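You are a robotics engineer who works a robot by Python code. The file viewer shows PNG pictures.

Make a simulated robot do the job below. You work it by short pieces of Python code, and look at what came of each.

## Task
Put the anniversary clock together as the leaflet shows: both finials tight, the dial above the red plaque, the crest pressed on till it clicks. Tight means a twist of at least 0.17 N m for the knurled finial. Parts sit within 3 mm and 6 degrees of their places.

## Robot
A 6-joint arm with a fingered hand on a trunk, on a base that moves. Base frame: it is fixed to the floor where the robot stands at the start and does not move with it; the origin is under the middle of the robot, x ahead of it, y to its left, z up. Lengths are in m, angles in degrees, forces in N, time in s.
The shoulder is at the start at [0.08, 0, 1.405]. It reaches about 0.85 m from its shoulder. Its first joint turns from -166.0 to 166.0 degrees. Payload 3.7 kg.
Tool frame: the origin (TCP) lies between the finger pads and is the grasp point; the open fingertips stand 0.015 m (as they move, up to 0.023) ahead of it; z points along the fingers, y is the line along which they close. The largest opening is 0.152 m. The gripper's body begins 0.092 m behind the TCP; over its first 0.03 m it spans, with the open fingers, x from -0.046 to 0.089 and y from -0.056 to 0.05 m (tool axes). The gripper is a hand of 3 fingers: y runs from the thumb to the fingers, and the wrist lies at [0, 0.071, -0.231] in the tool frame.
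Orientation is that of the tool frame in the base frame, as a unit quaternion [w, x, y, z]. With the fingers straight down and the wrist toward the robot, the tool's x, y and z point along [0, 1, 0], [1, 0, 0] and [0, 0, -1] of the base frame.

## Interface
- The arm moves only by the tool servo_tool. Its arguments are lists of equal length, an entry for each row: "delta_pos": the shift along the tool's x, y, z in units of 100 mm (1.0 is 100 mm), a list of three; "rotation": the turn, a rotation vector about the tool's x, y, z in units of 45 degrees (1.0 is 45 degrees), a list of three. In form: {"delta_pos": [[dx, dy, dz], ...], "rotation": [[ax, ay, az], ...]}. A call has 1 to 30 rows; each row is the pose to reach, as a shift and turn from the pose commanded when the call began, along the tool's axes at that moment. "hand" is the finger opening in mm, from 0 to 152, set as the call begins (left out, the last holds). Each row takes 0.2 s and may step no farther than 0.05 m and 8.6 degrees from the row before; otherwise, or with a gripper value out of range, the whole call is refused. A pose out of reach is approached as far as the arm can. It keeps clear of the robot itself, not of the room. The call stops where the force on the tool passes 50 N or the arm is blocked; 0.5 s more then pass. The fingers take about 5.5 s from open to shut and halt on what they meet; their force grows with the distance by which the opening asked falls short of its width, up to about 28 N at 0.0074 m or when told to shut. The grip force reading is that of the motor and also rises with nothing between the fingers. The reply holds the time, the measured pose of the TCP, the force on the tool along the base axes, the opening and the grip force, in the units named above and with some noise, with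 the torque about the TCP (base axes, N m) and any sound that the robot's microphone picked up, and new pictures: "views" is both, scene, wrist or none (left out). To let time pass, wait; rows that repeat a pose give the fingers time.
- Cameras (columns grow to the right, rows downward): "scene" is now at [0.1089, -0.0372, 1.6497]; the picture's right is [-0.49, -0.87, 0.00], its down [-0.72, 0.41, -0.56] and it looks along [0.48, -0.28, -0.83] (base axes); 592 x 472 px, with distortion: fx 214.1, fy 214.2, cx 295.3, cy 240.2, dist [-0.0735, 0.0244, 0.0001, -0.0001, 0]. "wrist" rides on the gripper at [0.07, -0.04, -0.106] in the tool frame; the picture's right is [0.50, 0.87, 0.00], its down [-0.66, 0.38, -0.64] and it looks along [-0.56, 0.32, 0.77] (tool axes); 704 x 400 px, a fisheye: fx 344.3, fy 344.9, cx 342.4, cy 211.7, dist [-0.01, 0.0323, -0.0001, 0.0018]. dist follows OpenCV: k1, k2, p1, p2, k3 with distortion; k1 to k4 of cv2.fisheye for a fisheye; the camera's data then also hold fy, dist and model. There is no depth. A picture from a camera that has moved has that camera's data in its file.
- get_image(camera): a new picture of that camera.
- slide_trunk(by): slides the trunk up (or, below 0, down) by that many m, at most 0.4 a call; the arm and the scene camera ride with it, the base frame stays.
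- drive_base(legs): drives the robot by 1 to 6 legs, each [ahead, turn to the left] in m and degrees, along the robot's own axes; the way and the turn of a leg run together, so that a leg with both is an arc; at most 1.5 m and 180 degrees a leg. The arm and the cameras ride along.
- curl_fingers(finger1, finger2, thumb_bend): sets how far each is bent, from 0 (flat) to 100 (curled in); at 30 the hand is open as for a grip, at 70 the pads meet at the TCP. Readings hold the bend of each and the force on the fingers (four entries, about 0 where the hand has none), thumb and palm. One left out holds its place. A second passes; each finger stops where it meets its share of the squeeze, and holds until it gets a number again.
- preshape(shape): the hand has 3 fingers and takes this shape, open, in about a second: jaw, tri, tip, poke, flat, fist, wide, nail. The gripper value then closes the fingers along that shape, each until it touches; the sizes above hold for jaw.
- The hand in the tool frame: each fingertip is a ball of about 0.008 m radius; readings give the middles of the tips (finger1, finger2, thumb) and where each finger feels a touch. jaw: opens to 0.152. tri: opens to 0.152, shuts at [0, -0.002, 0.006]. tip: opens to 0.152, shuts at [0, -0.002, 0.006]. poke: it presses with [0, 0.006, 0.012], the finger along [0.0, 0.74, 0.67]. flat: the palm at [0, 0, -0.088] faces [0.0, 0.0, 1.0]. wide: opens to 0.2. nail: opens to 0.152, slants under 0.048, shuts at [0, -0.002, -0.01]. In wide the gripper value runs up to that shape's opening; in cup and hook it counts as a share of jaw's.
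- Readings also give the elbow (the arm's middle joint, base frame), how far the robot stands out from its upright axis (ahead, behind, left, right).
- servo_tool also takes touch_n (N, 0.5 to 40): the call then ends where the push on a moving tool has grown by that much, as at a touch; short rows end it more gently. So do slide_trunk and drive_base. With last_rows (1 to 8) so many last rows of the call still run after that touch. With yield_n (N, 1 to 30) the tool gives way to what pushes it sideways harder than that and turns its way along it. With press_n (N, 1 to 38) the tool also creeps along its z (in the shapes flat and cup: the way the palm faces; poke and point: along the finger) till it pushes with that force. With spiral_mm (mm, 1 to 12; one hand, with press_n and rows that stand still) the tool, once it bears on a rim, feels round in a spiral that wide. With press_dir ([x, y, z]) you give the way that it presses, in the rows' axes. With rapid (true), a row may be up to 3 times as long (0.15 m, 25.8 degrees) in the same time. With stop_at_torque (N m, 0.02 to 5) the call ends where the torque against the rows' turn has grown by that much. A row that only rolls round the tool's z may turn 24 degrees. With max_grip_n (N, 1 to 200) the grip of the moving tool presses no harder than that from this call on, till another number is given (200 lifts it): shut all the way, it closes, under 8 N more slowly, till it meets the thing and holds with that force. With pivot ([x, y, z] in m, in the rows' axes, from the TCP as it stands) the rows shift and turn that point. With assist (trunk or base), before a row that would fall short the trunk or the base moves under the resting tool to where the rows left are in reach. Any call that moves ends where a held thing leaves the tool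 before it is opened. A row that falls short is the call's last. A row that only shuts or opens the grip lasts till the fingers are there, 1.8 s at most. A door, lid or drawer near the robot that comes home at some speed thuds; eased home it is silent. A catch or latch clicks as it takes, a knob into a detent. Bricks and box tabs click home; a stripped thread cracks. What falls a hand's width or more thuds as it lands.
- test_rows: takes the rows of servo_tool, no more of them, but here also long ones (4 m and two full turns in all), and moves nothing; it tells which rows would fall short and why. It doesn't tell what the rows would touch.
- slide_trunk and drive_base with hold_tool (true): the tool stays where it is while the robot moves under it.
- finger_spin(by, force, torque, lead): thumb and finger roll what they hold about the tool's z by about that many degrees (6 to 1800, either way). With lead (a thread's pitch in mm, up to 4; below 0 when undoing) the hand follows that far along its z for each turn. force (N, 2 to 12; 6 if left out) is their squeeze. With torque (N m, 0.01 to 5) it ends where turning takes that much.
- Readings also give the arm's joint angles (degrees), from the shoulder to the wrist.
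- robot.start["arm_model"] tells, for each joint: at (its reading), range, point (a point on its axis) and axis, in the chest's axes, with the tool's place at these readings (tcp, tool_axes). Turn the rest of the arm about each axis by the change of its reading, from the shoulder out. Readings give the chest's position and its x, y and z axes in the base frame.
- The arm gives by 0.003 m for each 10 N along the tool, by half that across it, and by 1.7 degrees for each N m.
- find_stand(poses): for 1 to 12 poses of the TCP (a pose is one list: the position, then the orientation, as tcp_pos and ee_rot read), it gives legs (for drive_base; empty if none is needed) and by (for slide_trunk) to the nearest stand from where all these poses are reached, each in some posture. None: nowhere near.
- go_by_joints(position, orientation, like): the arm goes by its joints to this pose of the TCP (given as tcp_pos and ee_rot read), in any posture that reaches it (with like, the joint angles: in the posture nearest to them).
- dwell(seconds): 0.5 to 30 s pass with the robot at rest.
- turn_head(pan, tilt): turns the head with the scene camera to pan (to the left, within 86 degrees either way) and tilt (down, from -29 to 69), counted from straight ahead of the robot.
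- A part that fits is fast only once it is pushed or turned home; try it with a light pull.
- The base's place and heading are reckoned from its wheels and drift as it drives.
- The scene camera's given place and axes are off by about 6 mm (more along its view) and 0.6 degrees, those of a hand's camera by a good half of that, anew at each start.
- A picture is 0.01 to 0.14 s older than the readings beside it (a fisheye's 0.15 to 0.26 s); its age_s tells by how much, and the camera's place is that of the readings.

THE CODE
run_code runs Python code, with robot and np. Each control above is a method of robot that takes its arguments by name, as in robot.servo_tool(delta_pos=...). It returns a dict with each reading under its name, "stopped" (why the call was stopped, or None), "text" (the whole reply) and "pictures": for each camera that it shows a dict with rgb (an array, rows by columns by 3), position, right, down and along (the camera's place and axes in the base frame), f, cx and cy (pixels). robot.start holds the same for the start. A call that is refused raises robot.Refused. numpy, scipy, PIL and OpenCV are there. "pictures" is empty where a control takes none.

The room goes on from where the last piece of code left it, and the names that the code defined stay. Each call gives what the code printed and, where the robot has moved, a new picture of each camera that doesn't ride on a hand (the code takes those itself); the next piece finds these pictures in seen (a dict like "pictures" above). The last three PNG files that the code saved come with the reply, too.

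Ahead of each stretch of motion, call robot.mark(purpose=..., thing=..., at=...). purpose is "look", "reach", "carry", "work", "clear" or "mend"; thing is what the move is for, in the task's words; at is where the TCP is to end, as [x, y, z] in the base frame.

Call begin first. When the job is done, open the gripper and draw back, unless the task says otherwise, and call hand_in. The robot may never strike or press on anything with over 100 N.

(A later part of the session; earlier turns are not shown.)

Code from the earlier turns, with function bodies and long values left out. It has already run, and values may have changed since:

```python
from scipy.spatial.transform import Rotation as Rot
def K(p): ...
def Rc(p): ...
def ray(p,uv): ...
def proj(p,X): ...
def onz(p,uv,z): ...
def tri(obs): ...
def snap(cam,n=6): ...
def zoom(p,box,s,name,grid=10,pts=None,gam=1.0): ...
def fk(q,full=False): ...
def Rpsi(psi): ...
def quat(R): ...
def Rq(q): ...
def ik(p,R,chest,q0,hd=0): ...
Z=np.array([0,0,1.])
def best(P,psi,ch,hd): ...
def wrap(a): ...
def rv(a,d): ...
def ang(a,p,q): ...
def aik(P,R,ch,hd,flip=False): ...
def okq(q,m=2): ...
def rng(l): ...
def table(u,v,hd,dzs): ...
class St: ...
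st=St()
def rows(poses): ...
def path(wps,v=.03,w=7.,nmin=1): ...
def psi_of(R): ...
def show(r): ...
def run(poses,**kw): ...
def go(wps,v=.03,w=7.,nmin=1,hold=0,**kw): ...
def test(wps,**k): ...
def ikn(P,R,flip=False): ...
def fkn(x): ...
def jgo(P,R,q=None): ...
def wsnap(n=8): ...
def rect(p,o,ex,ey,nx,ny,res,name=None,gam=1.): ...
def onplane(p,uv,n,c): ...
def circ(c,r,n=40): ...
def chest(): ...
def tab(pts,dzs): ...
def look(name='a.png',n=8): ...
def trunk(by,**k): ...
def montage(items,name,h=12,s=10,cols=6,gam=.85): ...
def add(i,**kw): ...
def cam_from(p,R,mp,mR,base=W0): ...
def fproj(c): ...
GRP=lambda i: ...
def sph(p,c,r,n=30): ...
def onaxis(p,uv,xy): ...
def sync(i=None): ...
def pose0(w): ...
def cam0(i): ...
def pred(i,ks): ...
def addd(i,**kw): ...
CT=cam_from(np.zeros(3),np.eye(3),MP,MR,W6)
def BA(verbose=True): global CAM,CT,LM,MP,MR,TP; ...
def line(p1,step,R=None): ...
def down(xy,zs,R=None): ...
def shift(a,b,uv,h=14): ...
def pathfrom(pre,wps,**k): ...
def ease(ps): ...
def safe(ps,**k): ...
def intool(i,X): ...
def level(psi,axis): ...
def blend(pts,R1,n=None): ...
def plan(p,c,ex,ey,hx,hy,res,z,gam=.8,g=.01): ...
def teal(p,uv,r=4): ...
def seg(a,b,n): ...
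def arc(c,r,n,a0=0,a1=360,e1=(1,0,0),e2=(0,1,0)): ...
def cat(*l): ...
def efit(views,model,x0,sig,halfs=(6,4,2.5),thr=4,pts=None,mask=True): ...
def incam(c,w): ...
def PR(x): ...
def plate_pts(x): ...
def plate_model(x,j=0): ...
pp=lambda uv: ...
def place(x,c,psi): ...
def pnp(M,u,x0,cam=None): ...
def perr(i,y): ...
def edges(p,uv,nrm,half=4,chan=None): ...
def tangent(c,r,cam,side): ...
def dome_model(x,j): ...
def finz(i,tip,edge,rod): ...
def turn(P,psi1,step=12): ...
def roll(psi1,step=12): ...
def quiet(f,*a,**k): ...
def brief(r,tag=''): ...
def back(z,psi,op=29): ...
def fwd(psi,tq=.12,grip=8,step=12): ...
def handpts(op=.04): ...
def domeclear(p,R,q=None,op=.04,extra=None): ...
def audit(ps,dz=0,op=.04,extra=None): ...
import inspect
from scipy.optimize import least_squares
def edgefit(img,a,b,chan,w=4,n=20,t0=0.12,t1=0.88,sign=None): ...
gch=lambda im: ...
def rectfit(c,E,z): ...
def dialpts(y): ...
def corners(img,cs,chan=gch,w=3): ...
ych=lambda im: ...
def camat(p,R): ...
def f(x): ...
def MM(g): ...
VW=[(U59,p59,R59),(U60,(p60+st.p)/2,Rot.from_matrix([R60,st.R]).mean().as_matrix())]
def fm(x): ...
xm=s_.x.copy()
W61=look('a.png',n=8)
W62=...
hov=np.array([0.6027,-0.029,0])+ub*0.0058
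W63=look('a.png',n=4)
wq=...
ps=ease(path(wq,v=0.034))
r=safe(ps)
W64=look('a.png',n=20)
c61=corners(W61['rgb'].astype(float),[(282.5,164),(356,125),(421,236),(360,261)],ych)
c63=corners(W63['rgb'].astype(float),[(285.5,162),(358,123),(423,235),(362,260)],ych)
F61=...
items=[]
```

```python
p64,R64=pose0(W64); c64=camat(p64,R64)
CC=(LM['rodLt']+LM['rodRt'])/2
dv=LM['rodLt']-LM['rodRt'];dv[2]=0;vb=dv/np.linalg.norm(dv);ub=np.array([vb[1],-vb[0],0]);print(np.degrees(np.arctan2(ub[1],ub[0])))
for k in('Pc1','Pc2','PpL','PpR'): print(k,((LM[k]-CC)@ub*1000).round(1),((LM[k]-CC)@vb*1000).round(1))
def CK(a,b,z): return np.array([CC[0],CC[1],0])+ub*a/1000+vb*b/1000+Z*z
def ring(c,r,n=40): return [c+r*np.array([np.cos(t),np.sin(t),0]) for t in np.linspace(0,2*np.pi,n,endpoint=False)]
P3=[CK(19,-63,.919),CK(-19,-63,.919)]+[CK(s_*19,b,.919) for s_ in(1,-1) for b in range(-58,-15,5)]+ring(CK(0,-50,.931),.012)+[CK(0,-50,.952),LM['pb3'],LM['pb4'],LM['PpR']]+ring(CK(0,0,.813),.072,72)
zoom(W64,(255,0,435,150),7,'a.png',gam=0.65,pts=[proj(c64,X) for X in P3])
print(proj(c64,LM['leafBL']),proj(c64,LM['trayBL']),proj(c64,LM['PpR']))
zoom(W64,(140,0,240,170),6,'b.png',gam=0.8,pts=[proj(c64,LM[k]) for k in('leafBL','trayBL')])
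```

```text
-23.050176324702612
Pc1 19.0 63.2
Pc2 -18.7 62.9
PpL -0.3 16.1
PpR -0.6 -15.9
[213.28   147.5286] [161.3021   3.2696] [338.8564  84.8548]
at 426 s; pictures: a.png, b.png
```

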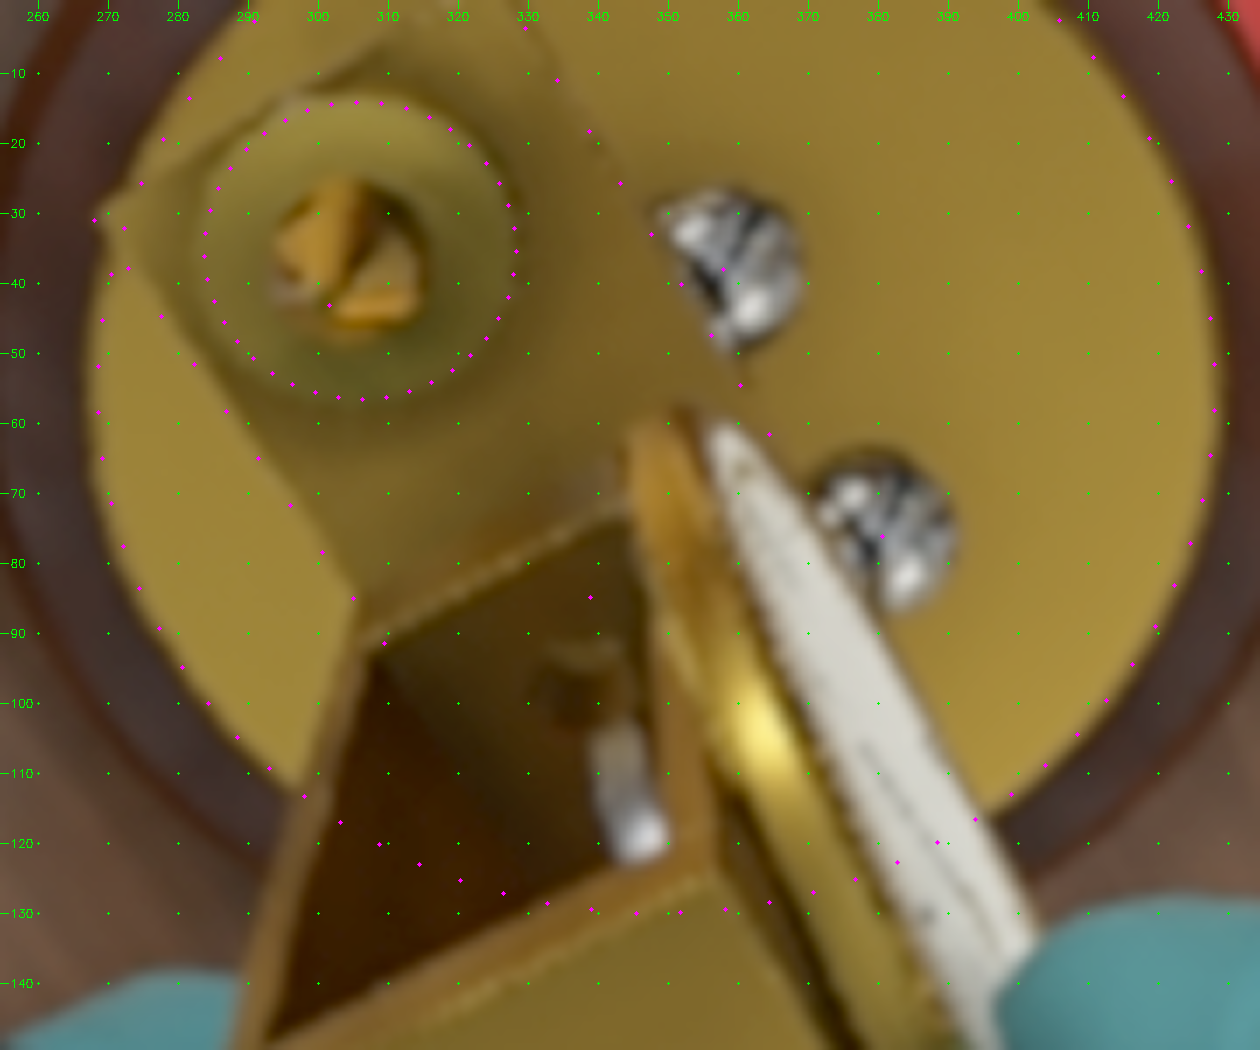

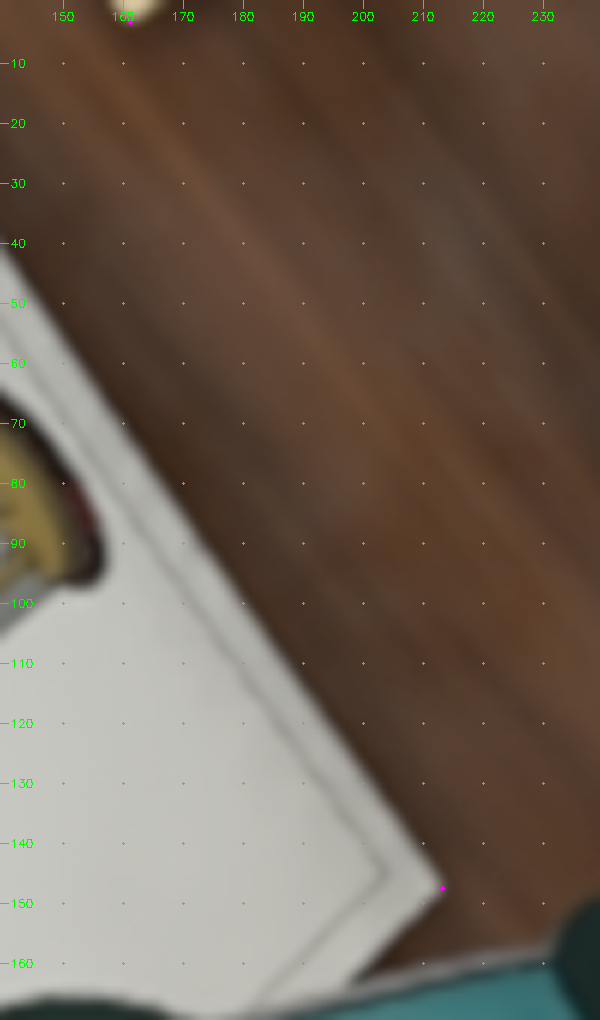

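```python
add(64,pb3=(358,37.7),pb4=(380.3,75.3),leafBL=(213.6,147.3),trayBL=(161.3,3.3),rodRt=(305.2,35.0))
BA('rodRt PpR PpL')
print(TP[64],p64)
Mm={k:np.array(v,float) for k,v in MM(xm[4:10]).items()}
U61=dict(A=(281.2,163.6),B=(355.7,124.5),C=(420.7,236.2),D=(358.6,260.6),E=(304.8,92.8),H=(337.2,98.3),P=(357.8,214))
VW=VW[:2]+[(U61,np.array([346.55,-607.73,850.5])/1000,Rot.from_matrix([pose0(W61)[1],Rpsi(96)]).mean().as_matrix())]
s_=least_squares(fm,np.r_[xm,np.zeros(6)])
print(s_.x.round(2),s_.fun.round(1)); xm3=s_.x.copy()
Mm={k:np.array(v,float) for k,v in MM(xm3[4:10]).items()}
d=xm3[22:28]; p61=VW[2][1]+d[:3]/1000; R61=Rot.from_rotvec(np.radians(d[3:])).as_matrix()@VW[2][2]
t61=R61.T@(xm3[:3]/1000-p61); Q61=R61.T@Rot.from_euler('z',xm3[3],degrees=True).as_matrix()
SH=dict(A=(1.6,-1.0),B=(1.3,-1.2),C=(1.3,-1.0),D=(1.8,-1.2),E=(1.0,-0.6),H=(0.7,-0.2),P=(1.7,-0.9))
def fh(x):
    Q=Rot.from_rotvec(np.radians(x[3:])).as_matrix()@Q61
    return np.concatenate([proj(CT,t61+x[:3]/1000+Q@Mm[k]/1000)-proj(CT,t61+Q61@Mm[k]/1000)-SH[k] for k in SH])
s_=least_squares(fh,np.zeros(6));print(s_.x)
th=t61+s_.x[:3]/1000; Qh=Rot.from_rotvec(np.radians(s_.x[3:])).as_matrix()@Q61
def movrep(p,R):
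    for nm,X in [('top',(0,0,0)),('hR',(0,-16,-75)),('hL',(0,16,-75))]:
        W=p+R@(th+Qh@np.array(X)/1000); print(nm,round((W-CC)@ub*1000,1),round((W-CC)@vb*1000,1),round(W[2],4))
    print('rot',np.degrees(rv(R@Qh)))
movrep(*TP[64][:2])
```

```text
rms px 0.29 mount [ 0.0698 -0.0409 -0.106 ] sd mm [0.3 0.3 1.8] rot [ 0.   -0.19  0.15]
bad [('rodRb', 9, array([ 1.2, -0.4])), ('leafBL', 37, array([-1.2,  0.3])), ('trayFR', 52, array([-1.1,  0.3]))]
 v 49 [ 0.5482 -0.2895  0.8422] dp [0.5 0.1 1.1] dr [ 0.06 -0.08  0.04] tilt [-0.02  0.31] psi 80.21 p-cmd [-0.2 -0.6 -0.8]
 v 52 [0.6223 0.0182 0.9707] dp [-0.8 -0.8  0.2] dr [-0.01  0.22 -0.3 ] tilt [-0.06 -0.5 ] psi -172.30 p-cmd [-0.2  1.3 -1.3]
 v 64 [ 0.6086 -0.031   1.0136] dp [0.  0.3 0.2] dr [-0.02 -0.03 -0.06] tilt [-0.12 -0.42] psi 96.83 p-cmd [ 0.6  0.3 -2.4]
  rodRt [ 0.5833 -0.0752  0.931 ] [0.3 0.3 1.9]
  PpL [ 0.6089 -0.0142  0.9305] [0.3 0.4 1.9]
  PpR [ 0.596  -0.0435  0.9306] [0.3 0.3 1.9]
(array([ 0.6086, -0.031 ,  1.0136]), array([[-0.9929, -0.1189, -0.0022],
       [-0.1189,  0.9929, -0.0074],
       [ 0.003 , -0.0071, -1.    ]])) [ 0.6086 -0.0313  1.0134]
[ 341.35 -605.31  858.36  -24.04   14.3    27.83   68.15    6.88   27.42   12.33   -0.76    0.32    0.06    0.13    0.1     0.      0.4    -0.1
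   -0.71    0.16    0.04    0.02    0.37   -0.23    0.44   -0.03    0.11   -0.02] [ 0.4 -0.2 -0.6  0.6  0.7  0.1 -0.9  1.2 -0.8  1.3  1.9 -1.6  0.1 -1.5 -1.3  0.5  0.1  0.9  0.7  0.  -0.9  0.4  0.2  0.8 -0.6 -0.3  0.1  0.7  0.4
  0.5  1.1 -0.1 -0.  -2.   0.7 -0.2 -1.2  1.1  0.3  0.1  0.  -0.9 -0.8 -0.   0.  -0.9 -0.4 -0.5  0.2 -1.4  0.   1.2  0.8  2.4  0.6 -0.4  0.7 -0.2
  0.7 -0.1  1.1]
[ 0.4602  0.3859  0.3737  0.022  -0.0758 -0.1964]
top -0.7 0.8 1.0206
hR -0.5 -15.6 0.9457
hL -0.5 16.4 0.9455
Traceback (most recent call last):
  File "code112", line 22, in <module>
    movrep(*TP[64][:2])
    ~~~~~~^^^^^^^^^^^^^
  File "code112", line 21, in movrep
    print('rot',np.degrees(rv(R@Qh)))
                           ~~^^^^^^
TypeError: rv() missing 1 required positional argument: 'd'
at 426 s; pictures: none, as the robot has not moved
```

```python
sync(64)
xy=(st.p-vb*0.0003+ub*0.0001)[:2]
zs=[1.0095,1.0055,1.002,1.000,0.9985,0.997,0.9955,0.994,0.9925,0.991,0.9895,0.9885,0.9875,0.9865,0.9857,0.985,0.9845]
r=run(down(xy,zs,st.R),touch_n=6)
print(r['finger forces'],r['fingertips'],r['text'][-200:])
W65=look('a.png',n=16)
p65,R65=pose0(W65); c65=camat(p65,R65)
zoom(W65,(255,0,435,150),7,'b.png',gam=0.6,pts=[proj(c65,X) for X in P3])
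```

```text
t 429.5 stop: stopped in row 17: the force on the tool changed by as much as was asked; the commanded pose now lies on the row's line, as far along as the tool got tcp [0.6098, -0.0314, 0.9884] psi 96.9 tilt [-0.32 -0.36] F [1.6, 0.8, -0.8] T [0.0, -0.07, -0.02] w 0.0406 g 13.2 q [-53.8, 54.4, 0.0, 41.8, -40.1, -105.2, -82.0] chest [0.0156, -0.1348, 1.3945] {'touch': [[0.0231, 0.0132, 0.0062], [-0.0166, 0.015, 0.0052], [0.0054, -0.0201, 0.005]], "joints allow a turn about the tool's z of": [20.0, -90.0], 'stopped in row 17': "the force on the tool changed by as much as was asked; the commanded pose now lies on the row's line, as far along as the tool got"}
[14.7, 8.1, 0.1, 0.0, 7.8, 0.1] [[0.0282, 0.0153, 0.0055], [-0.0209, 0.012, 0.0053], [0.0002, -0.0242, 0.0048]] 0.0005, 0.0002, 1.0]]
head pan, tilt: [14.9, 58.1]
stopped in row 17: the force on the tool changed by as much as was asked; the commanded pose now lies on the row's line, as far along as the tool got
W 65 cam-tcp [ 0.0703 -0.0412 -0.1054] cam-cmd [ 0.0703 -0.0412 -0.1054] tcp-cmd [0. 0. 0.] tips [[0.0282, 0.0153, 0.0055], [-0.0209, 0.012, 0.0053], [0.0002, -0.0242, 0.0048]]
at 430 s; pictures: scene, a.png, b.png
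```

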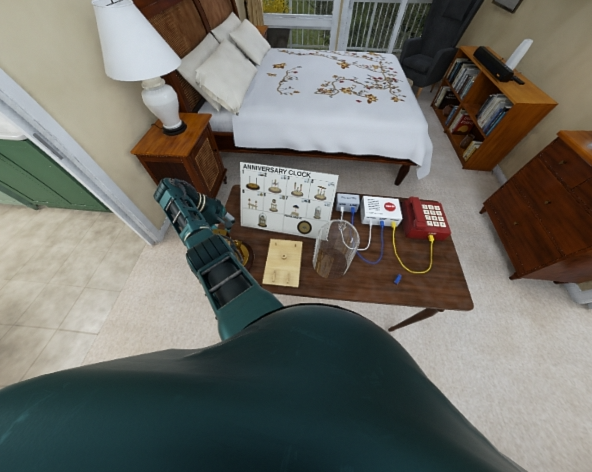

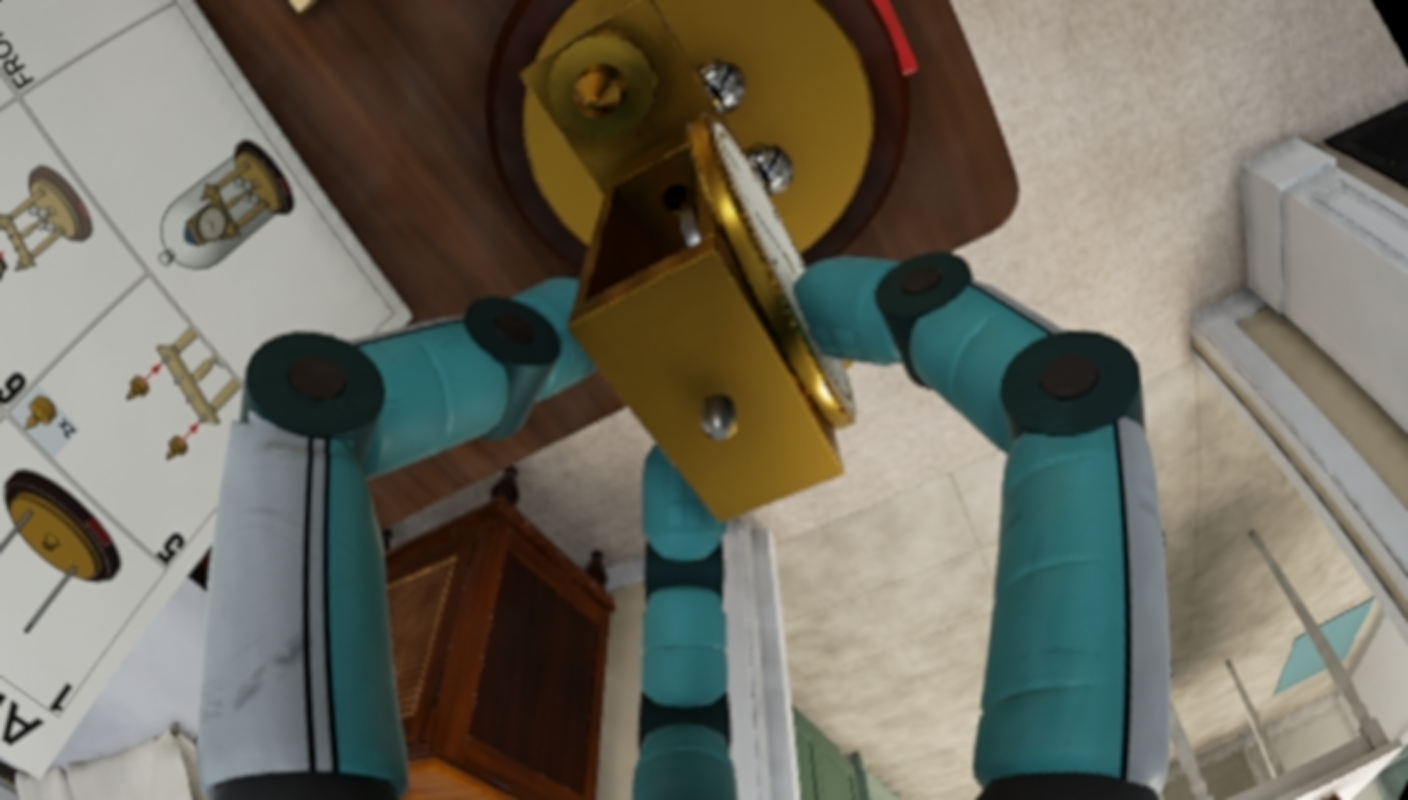

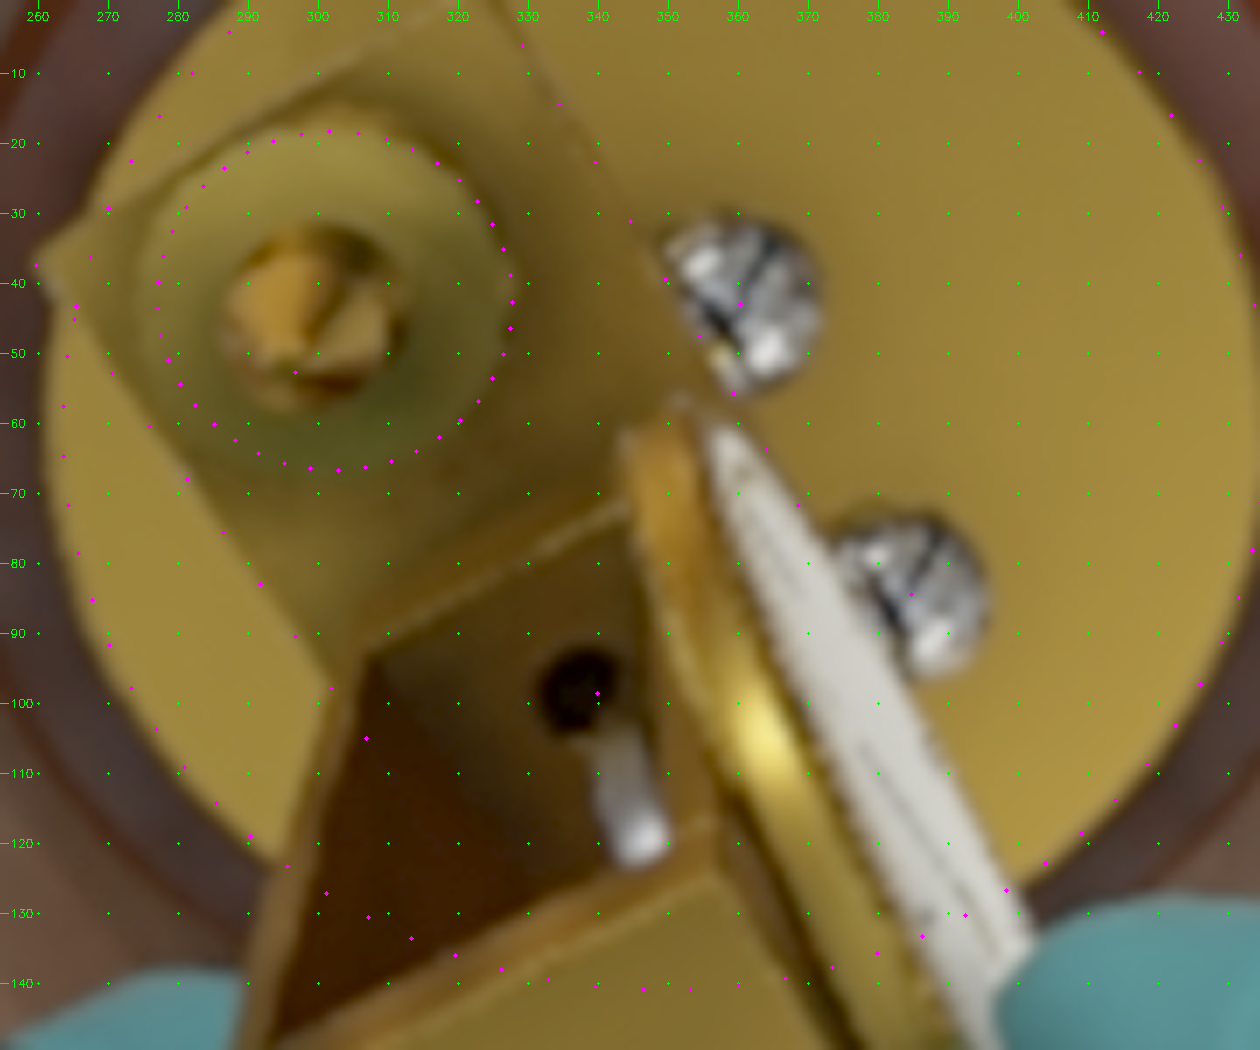

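```python
for k in 'pb3 pb4 leafBL trayBL rodRt'.split(): print(k,proj(c65,LM[k]))
items=[(k,W65,proj(c65,LM[k])) for k in 'pb3 pb4 leafBL trayBL'.split()]+[(k,W64,proj(CAM[64],LM[k])) for k in 'pb3 pb4 leafBL trayBL'.split()]
montage(items,'a.png',h=16,s=9,cols=4)
montage([('61',W61,(330,90)),('65',W65,(330,90))],'b.png',h=30,s=11,cols=2,gam=0.38)
```

```text
pb3 [360.3783  42.9986]
pb4 [384.774   84.1797]
leafBL [206.9847 158.158 ]
trayBL [149.6003   5.8183]
rodRt [302.0862  42.723 ]
at 430 s; pictures: a.png, b.png
```

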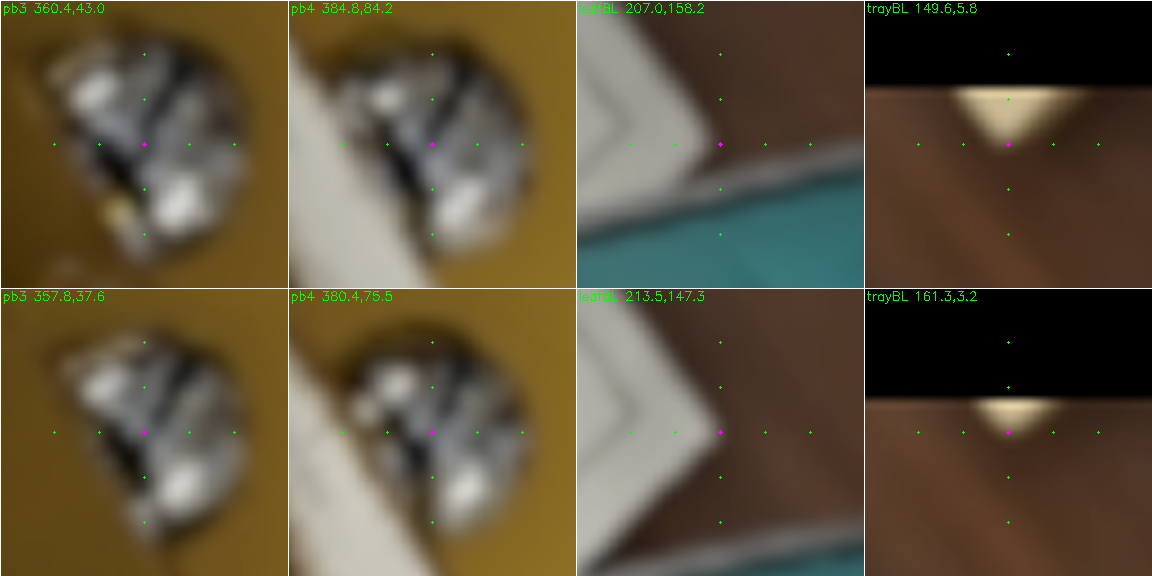

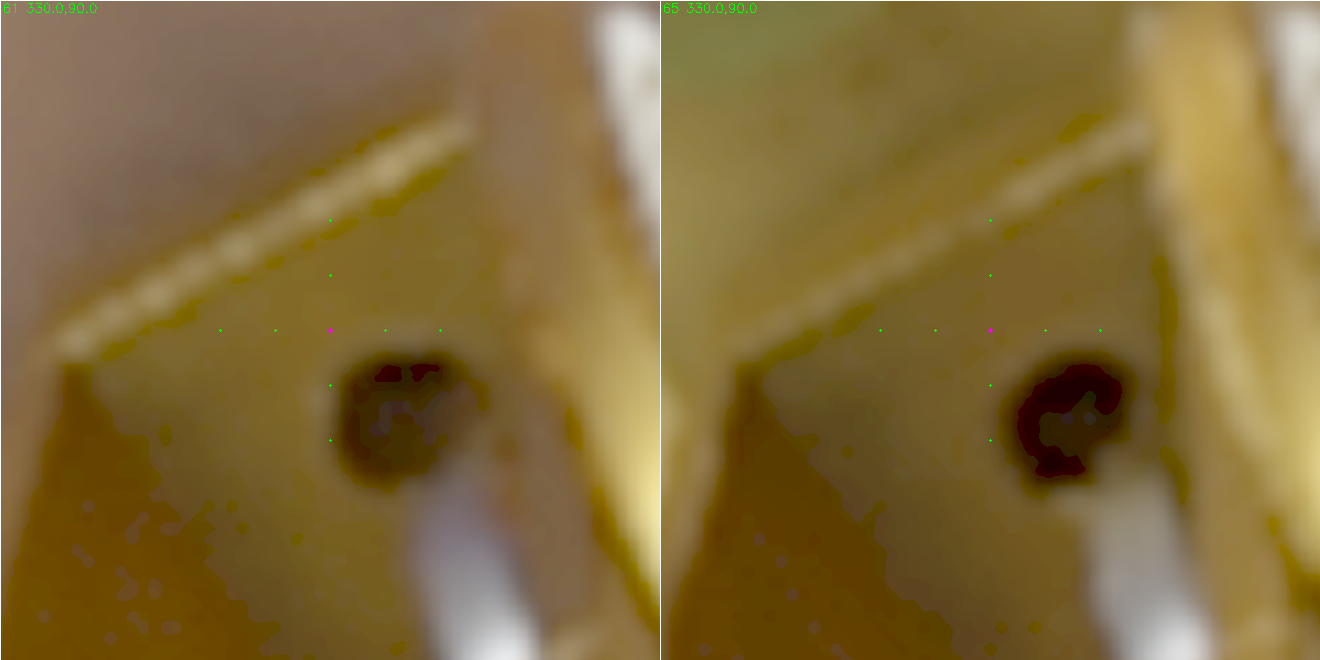

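```python
add(65,pb3=(359.6,43.2),pb4=(383.9,84.4),leafBL=(206.1,158.3),trayBL=(149.2,6.0),rodRt=(300.9,42.5))
BA('rodRt'); sync(65)
def movrep(p,R):
    for nm,X in [('top',(0,0,0)),('hR',(0,-16,-75)),('hL',(0,16,-75))]:
        W=p+R@(th+Qh@np.array(X)/1000); print(nm,round((W-CC)@ub*1000,1),round((W-CC)@vb*1000,1),round(W[2],4))
movrep(*TP[65][:2])
robot.mark(purpose='clear',thing='movement with the dial',at=[float(st.p[0]),float(st.p[1]),1.022])
r=run([(st.p-Z*0.0004,st.R.copy())]*2,hand=62)
print(r['finger forces'],r['gripper_width'])
W66=look('a.png',n=12)
for k,uv in F61.items(): print(k,shift(W65,W66,uv,9))
for k in 'pb3 pb4 leafBL rodRt'.split(): print(k,shift(W65,W66,proj(c65,LM[k]),12))
```

```text
rms px 0.29 mount [ 0.0699 -0.0409 -0.106 ] sd mm [0.3 0.3 1.8] rot [ 0.   -0.19  0.15]
bad [('rodRb', 9, array([ 1.2, -0.4])), ('leafBL', 37, array([-1.2,  0.3])), ('trayFR', 52, array([-1.1,  0.3]))]
 v 52 [0.6223 0.0182 0.9707] dp [-0.8 -0.8  0.2] dr [-0.01  0.22 -0.3 ] tilt [-0.06 -0.5 ] psi -172.30 p-cmd [-0.2  1.3 -1.3]
 v 64 [ 0.6087 -0.0311  1.0136] dp [0.1 0.2 0.2] dr [-0.01 -0.04 -0.07] tilt [-0.12 -0.42] psi 96.82 p-cmd [ 0.7  0.2 -2.4]
 v 65 [ 0.6097 -0.031   0.9884] dp [-0.2  0.4 -0. ] dr [-0.01  0.06  0.03] tilt [-0.26 -0.42] psi 96.89 p-cmd [-0.1  0.4  0. ]
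  rodRt [ 0.5833 -0.0752  0.931 ] [0.3 0.2 1.9]
top 0.2 1.3 0.9955
hR 0.3 -15.2 0.9206
hL 0.3 16.8 0.9204
t 430.9 stop: None tcp [0.6086, -0.0303, 0.9877] psi 96.9 tilt [-0.21 -0.36] F [-0.6, 0.6, -0.8] T [0.02, 0.0, 0.02] w 0.063 g 0.1 q [-53.8, 54.1, 0.0, 42.4, -40.2, -105.3, -82.1] chest [0.0152, -0.135, 1.3945] {"joints allow a turn about the tool's z of": [10.0, -90.0]}
[0.1, 0.0, 0.0, 0.0, 0.0, 0.1] 0.063
W 66 cam-tcp [ 0.0701 -0.0415 -0.1045] cam-cmd [ 0.0711 -0.0408 -0.104 ] tcp-cmd [-0.0011  0.0007 -0.0003] tips [[0.0334, 0.0197, 0.006], [-0.0354, 0.0204, 0.0058], [-0.0001, -0.0387, 0.0055]]
A None
B None
C (array([-2.2 ,  2.56]), 0.995)
D (array([-0.84,  1.07]), 0.87)
E (array([-1.49,  1.85]), 0.993)
H (array([-1.97,  2.28]), 0.805)
P (array([-2.59,  3.15]), 0.953)
d1 (array([-2.24,  2.13]), 0.963)
d2 (array([-2.52,  3.  ]), 0.97)
pb3 (array([-0.89,  1.14]), 0.947)
pb4 (array([-1.3 ,  1.17]), 0.955)
leafBL (array([-4.17, -3.33]), 0.688)
rodRt (array([-1.32,  1.86]), 0.954)
at 431 s; pictures: scene, a.png
```

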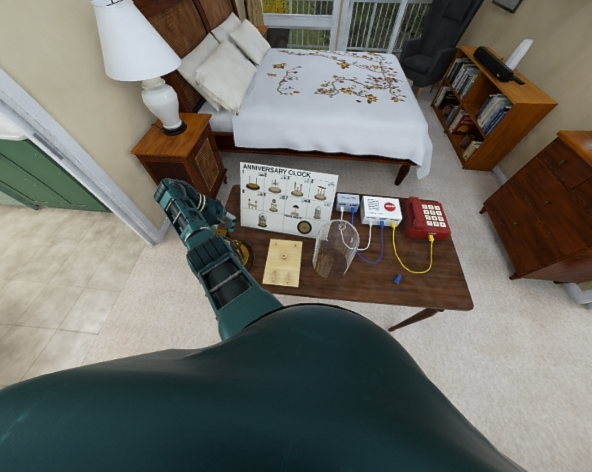

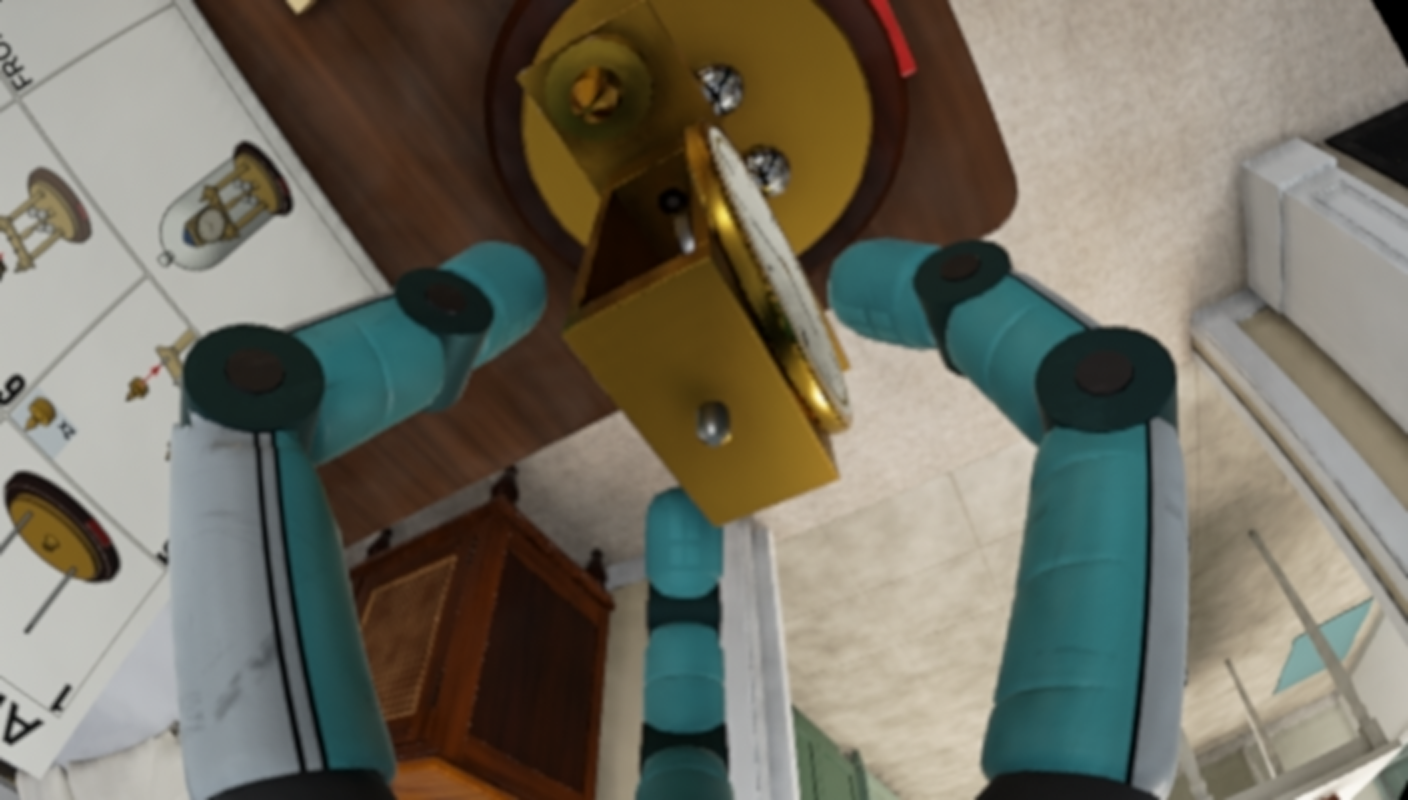

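```python
add(66,pb3=(358.7,44.3),pb4=(382.6,85.6),rodRt=(299.6,44.4),trayBL=tuple(np.array((149.2,6.0))+(-0.8,0.9)))
BA('rodRt'); sync(66)
CRE=np.array([0.312,-0.687,0.80])
tab([('crest',CRE),('cresthov',CRE+Z*0.06),('pin',CK(0,0,1.012)),('pinhov',CK(0,0,1.035))],[0,-0.02,-0.04,-0.06,-0.08,-0.10,-0.12])
s=snap('scene',16)
uv=proj(s,CRE-Z*0.008);print(uv)
zoom(s,(int(uv[0])-18,int(uv[1])-18,int(uv[0])+18,int(uv[1])+18),24,'a.png',gam=0.8)
zoom(W61,(185,0,315,40),10,'b.png',gam=0.7)
zoom(W66,(60,55,160,150),10,'c.png',gam=1)
```

```text
rms px 0.29 mount [ 0.0698 -0.0409 -0.106 ] sd mm [0.3 0.3 1.8] rot [-0.   -0.2   0.15]
bad [('rodRb', 9, array([ 1.2, -0.4])), ('leafBL', 37, array([-1.2,  0.3])), ('trayFR', 52, array([-1.1,  0.3]))]
 v 64 [ 0.6087 -0.031   1.0135] dp [0.1 0.3 0.1] dr [-0.01 -0.06 -0.08] tilt [-0.1  -0.42] psi 96.81 p-cmd [ 0.7  0.2 -2.5]
 v 65 [ 0.6097 -0.0309  0.9883] dp [-0.2  0.5 -0.2] dr [-0.01  0.04  0.02] tilt [-0.24 -0.42] psi 96.88 p-cmd [-0.1  0.5 -0.1]
 v 66 [ 0.6086 -0.0308  0.9876] dp [-0.1 -0.4  0.4] dr [-0.02  0.06  0.04] tilt [-0.2  -0.43] psi 96.89 p-cmd [-1.   0.2 -0.4]
  rodRt [ 0.5833 -0.0752  0.931 ] [0.2 0.2 1.9]
crest [(0, []), (-0.02, [[110, 110], [120, 120]]), (-0.04, [[82, 108], [122, 148]]), (-0.06, [[68, 108], [122, 162]]), (-0.08, [[58, 106], [122, 172]]), (-0.1, [[48, 106], [122, 180]]), (-0.12, [[42, 106], [124, 188]])]
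cresthov [(0, [[68, 108], [122, 162]]), (-0.02, [[58, 106], [122, 172]]), (-0.04, [[48, 106], [122, 180]]), (-0.06, [[42, 106], [124, 188]]), (-0.08, [[34, 106], [124, 196]]), (-0.1, [[28, 106], [124, 202]]), (-0.12, [[22, 104], [124, 206]])]
pin [(0, [[76, 184], [206, 314]]), (-0.02, [[94, 184], [206, 298]]), (-0.04, [[100, 184], [208, 290]]), (-0.06, [[106, 182], [208, 284]]), (-0.08, [[112, 182], [208, 278]]), (-0.1, [[116, 182], [208, 274]]), (-0.12, [[122, 182], [210, 270]])]
pinhov [(0, [[94, 184], [206, 296]]), (-0.02, [[102, 184], [208, 288]]), (-0.04, [[108, 182], [208, 284]]), (-0.06, [[112, 182], [208, 278]]), (-0.08, [[118, 182], [208, 274]]), (-0.1, [[122, 182], [210, 268]]), (-0.12, [[128, 180], [210, 264]])]
[398.6651 277.8598]
at 431 s; pictures: a.png, b.png, c.png
```

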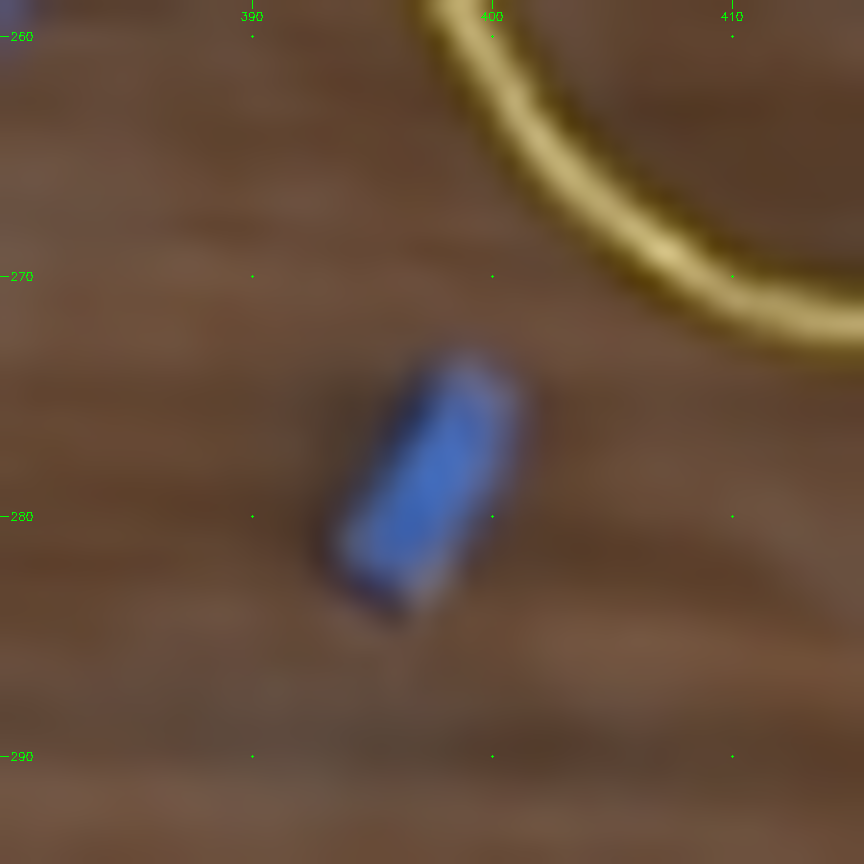

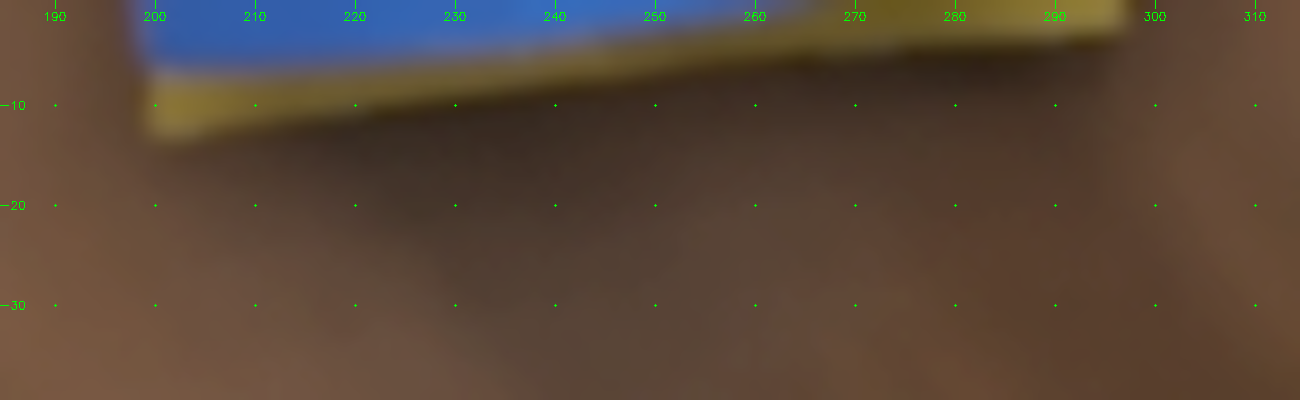

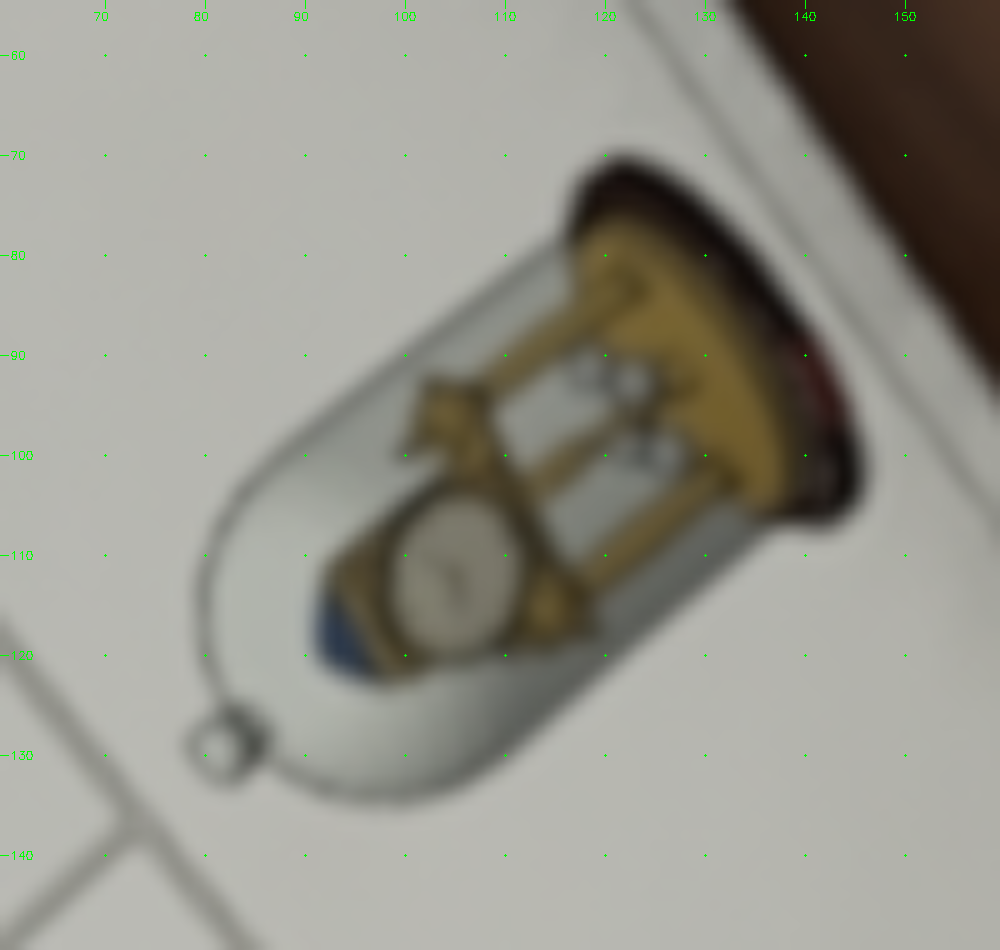

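```python
c61c=camat(p61,R61)
for z in (0.787,0.79,0.793):
    a=onz(c61c,(199,13.8),z);b=onz(c61c,(297.3,3.0),z);d=a-b
    n=np.array([d[1],-d[0],0]);n/=np.linalg.norm(n)
    print(z,a,b,np.linalg.norm(d),np.degrees(np.arctan2(d[1],d[0])),(a+b)/2+n*0.008)
a=onz(c61c,(199,13.8),.79);b=onz(c61c,(297.3,3.0),.79);CRE=(a+b)/2+n*0.008;CRE[2]=0.799
tab([('crest',CRE)],[-0.11,-0.12,-0.13,-0.14,-0.15,-0.16])
p0=st.p.copy()
wq=[(p0+Z*0.036,99),(np.array([.55,-.045,1.015]),118),(np.array([.47,-.115,.975]),122),(np.array([.345,-.26,.945]),112),(np.array([.265,-.41,.945]),88),(np.array([.265,-.56,.965]),60),(np.array([CRE[0],CRE[1],1.0]),36)]
ps=ease(path(wq,v=0.036));print(len(ps))
audit(ps,0,0.06)
```

```text
0.787 [ 0.3355 -0.7034  0.787 ] [ 0.306  -0.6639  0.787 ] 0.04929160885026877 -53.17839862280611 [ 0.3143 -0.6885  0.787 ]
0.79 [ 0.3346 -0.7025  0.79  ] [ 0.3055 -0.6638  0.79  ] 0.04842213698316224 -53.17839862280609 [ 0.3136 -0.688   0.79  ]
0.793 [ 0.3336 -0.7017  0.793 ] [ 0.3051 -0.6636  0.793 ] 0.047552665116055576 -53.17839862280606 [ 0.313  -0.6875  0.793 ]
crest [(-0.11, [[46, 106], [124, 184]]), (-0.12, [[44, 106], [124, 186]]), (-0.13, [[40, 106], [124, 190]]), (-0.14, [[36, 106], [124, 194]]), (-0.15, [[34, 106], [124, 196]]), (-0.16, [[30, 106], [124, 200]])]
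29
[ 0.609 -0.031  1.011] 98 [ -53.   56.   44.  -40. -107.  -86.] 0.29
[ 0.606 -0.031  1.023] 102 [ -53.   53.   52.  -41. -108.  -92.] 0.29
[ 0.586 -0.035  1.021] 109 [ -54.   47.   65.  -42. -109. -102.] 0.276
[ 0.558 -0.042  1.017] 116 [ -54.   40.   78.  -43. -110. -111.] 0.26
[ 0.535 -0.053  1.01 ] 119 [ -54.   34.   87.  -43. -110. -116.] 0.244
[ 0.51  -0.074  0.996] 120 [ -53.   28.   95.  -42. -110. -119.] 0.218
[ 0.485 -0.1    0.981] 121 [ -50.   22.  103.  -41. -109. -122.] 0.189
[ 0.461 -0.124  0.972] 121 [ -48.   17.  109.  -41. -109. -124.] 0.167
[ 0.437 -0.148  0.964] 120 [ -45.   12.  114.  -41. -109. -125.] 0.146
[ 0.414 -0.174  0.957] 118 [ -42.    7.  119.  -40. -108. -126.] 0.121
[ 0.391 -0.2    0.951] 116 [ -38.    3.  123.  -39. -107. -127.] 0.099
[ 0.369 -0.227  0.947] 114 [ -33.   -1.  126.  -38. -105. -129.] 0.082
[ 0.349 -0.255  0.945] 112 [ -27.   -4.  129.  -36. -102. -132.] 0.07
[ 0.329 -0.283  0.945] 108 [ -20.   -6.  131.  -35. -101. -134.] 0.067
[ 0.307 -0.313  0.945] 103 [ -12.   -7.  132.  -34. -100. -136.] 0.075
[ 0.287 -0.344  0.945] 98 [  -4.   -7.  133.  -32.  -99. -138.] 0.091
[ 0.271 -0.375  0.945] 93 [   4.   -6.  131.  -31.  -97. -140.] 0.089
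[ 0.265 -0.407  0.945] 88 [  10.   -3.  128.  -30.  -97. -141.] 0.074
[ 0.265 -0.441  0.946] 82 [  14.    2.  123.  -31.  -97. -139.] 0.061
[ 0.265 -0.476  0.95 ] 76 [  18.    7.  117.  -33.  -98. -137.] 0.058
[ 0.265 -0.511  0.956] 69 [  21.   13.  111.  -34.  -99. -134.] 0.069
[ 0.265 -0.545  0.962] 63 [  23.   19.  103.  -36.  -99. -131.] 0.09
[ 0.266 -0.578  0.969] 57 [  26.   24.   95.  -37.  -99. -126.] 0.116
[ 0.275 -0.611  0.976] 51 [  27.   31.   85.  -38.  -99. -121.] 0.142
[ 0.288 -0.642  0.985] 45 [  27.   39.   73.  -40.  -99. -114.] 0.152
[ 0.305 -0.673  0.995] 39 [  27.   48.   56.  -40.  -97. -105.] 0.164
[ 0.312 -0.686  0.999] 36 [  27.   53.   47.  -40.  -95. -100.] 0.168
[ 0.314 -0.688  1.   ] 36 [ 27.  54.  45. -40. -94. -99.] 0.168
[ 0.314 -0.688  1.   ] 36 [ 27.  54.  45. -40. -94. -99.] 0.168
at 431 s; pictures: none, as the robot has not moved
```

```python
r=run(path([(p0+Z*0.04,99)],v=0.014))
W67=look('a.png',n=8)
robot.mark(purpose='reach',thing='crest',at=[float(CRE[0]),float(CRE[1]),0.80])
e1=np.array([np.cos(np.radians(36.8)),np.sin(np.radians(36.8)),0])
hc=CRE+e1*0.005;hc[2]=1.005
wq=[(np.array([.55,-.045,1.02]),118),(np.array([.47,-.115,.98]),122),(np.array([.345,-.26,.945]),112),(np.array([.26,-.41,.945]),88),(np.array([.262,-.56,.965]),60),(hc,36.8)]
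ps=ease(path(wq,v=0.038));print(len(ps))
r=safe(ps,hand=46)
W68=look('b.png',n=8)
```

```text
t 432.0 stop: None tcp [0.6077, -0.0313, 1.0274] psi 98.6 tilt [ 0.24 -0.1 ] F [-0.6, -0.5, 0.4] T [0.03, 0.04, -0.01] w 0.0624 g 0.0 q [-53.7, 53.5, 0.0, 52.4, -41.9, -110.9, -89.7] chest [0.0152, -0.1348, 1.3945] {"joints allow a turn about the tool's z of": [10.0, -80.0]}
W 67 cam-tcp [ 0.0707 -0.0408 -0.1049] cam-cmd [ 0.0723 -0.0404 -0.1045] tcp-cmd [-0.0009 -0.0005 -0.0002] tips [[0.0334, 0.0197, 0.006], [-0.0345, 0.0202, 0.0053], [-0.0001, -0.0387, 0.0055]]
27
t 437.8 stop: None tcp [0.3163, -0.6851, 1.0028] psi 36.6 tilt [0.31 0.1 ] F [1.0, 0.0, 0.1] T [-0.02, 0.0, 0.01] w 0.0473 g 0.1 q [27.2, 50.6, 0.0, 53.1, -39.9, -97.4, -102.5] chest [0.0145, -0.134, 1.3948] {"joints allow a turn about the tool's z of": [30.0, -70.0]}
W 68 cam-tcp [ 0.069  -0.0409 -0.1053] cam-cmd [ 0.07   -0.0424 -0.1028] tcp-cmd [-0.0013 -0.0001 -0.0022] tips [[0.0273, 0.0163, 0.0056], [-0.0269, 0.015, 0.0062], [-0.0003, -0.0309, 0.0058]]
at 438 s; pictures: scene, a.png, b.png
```

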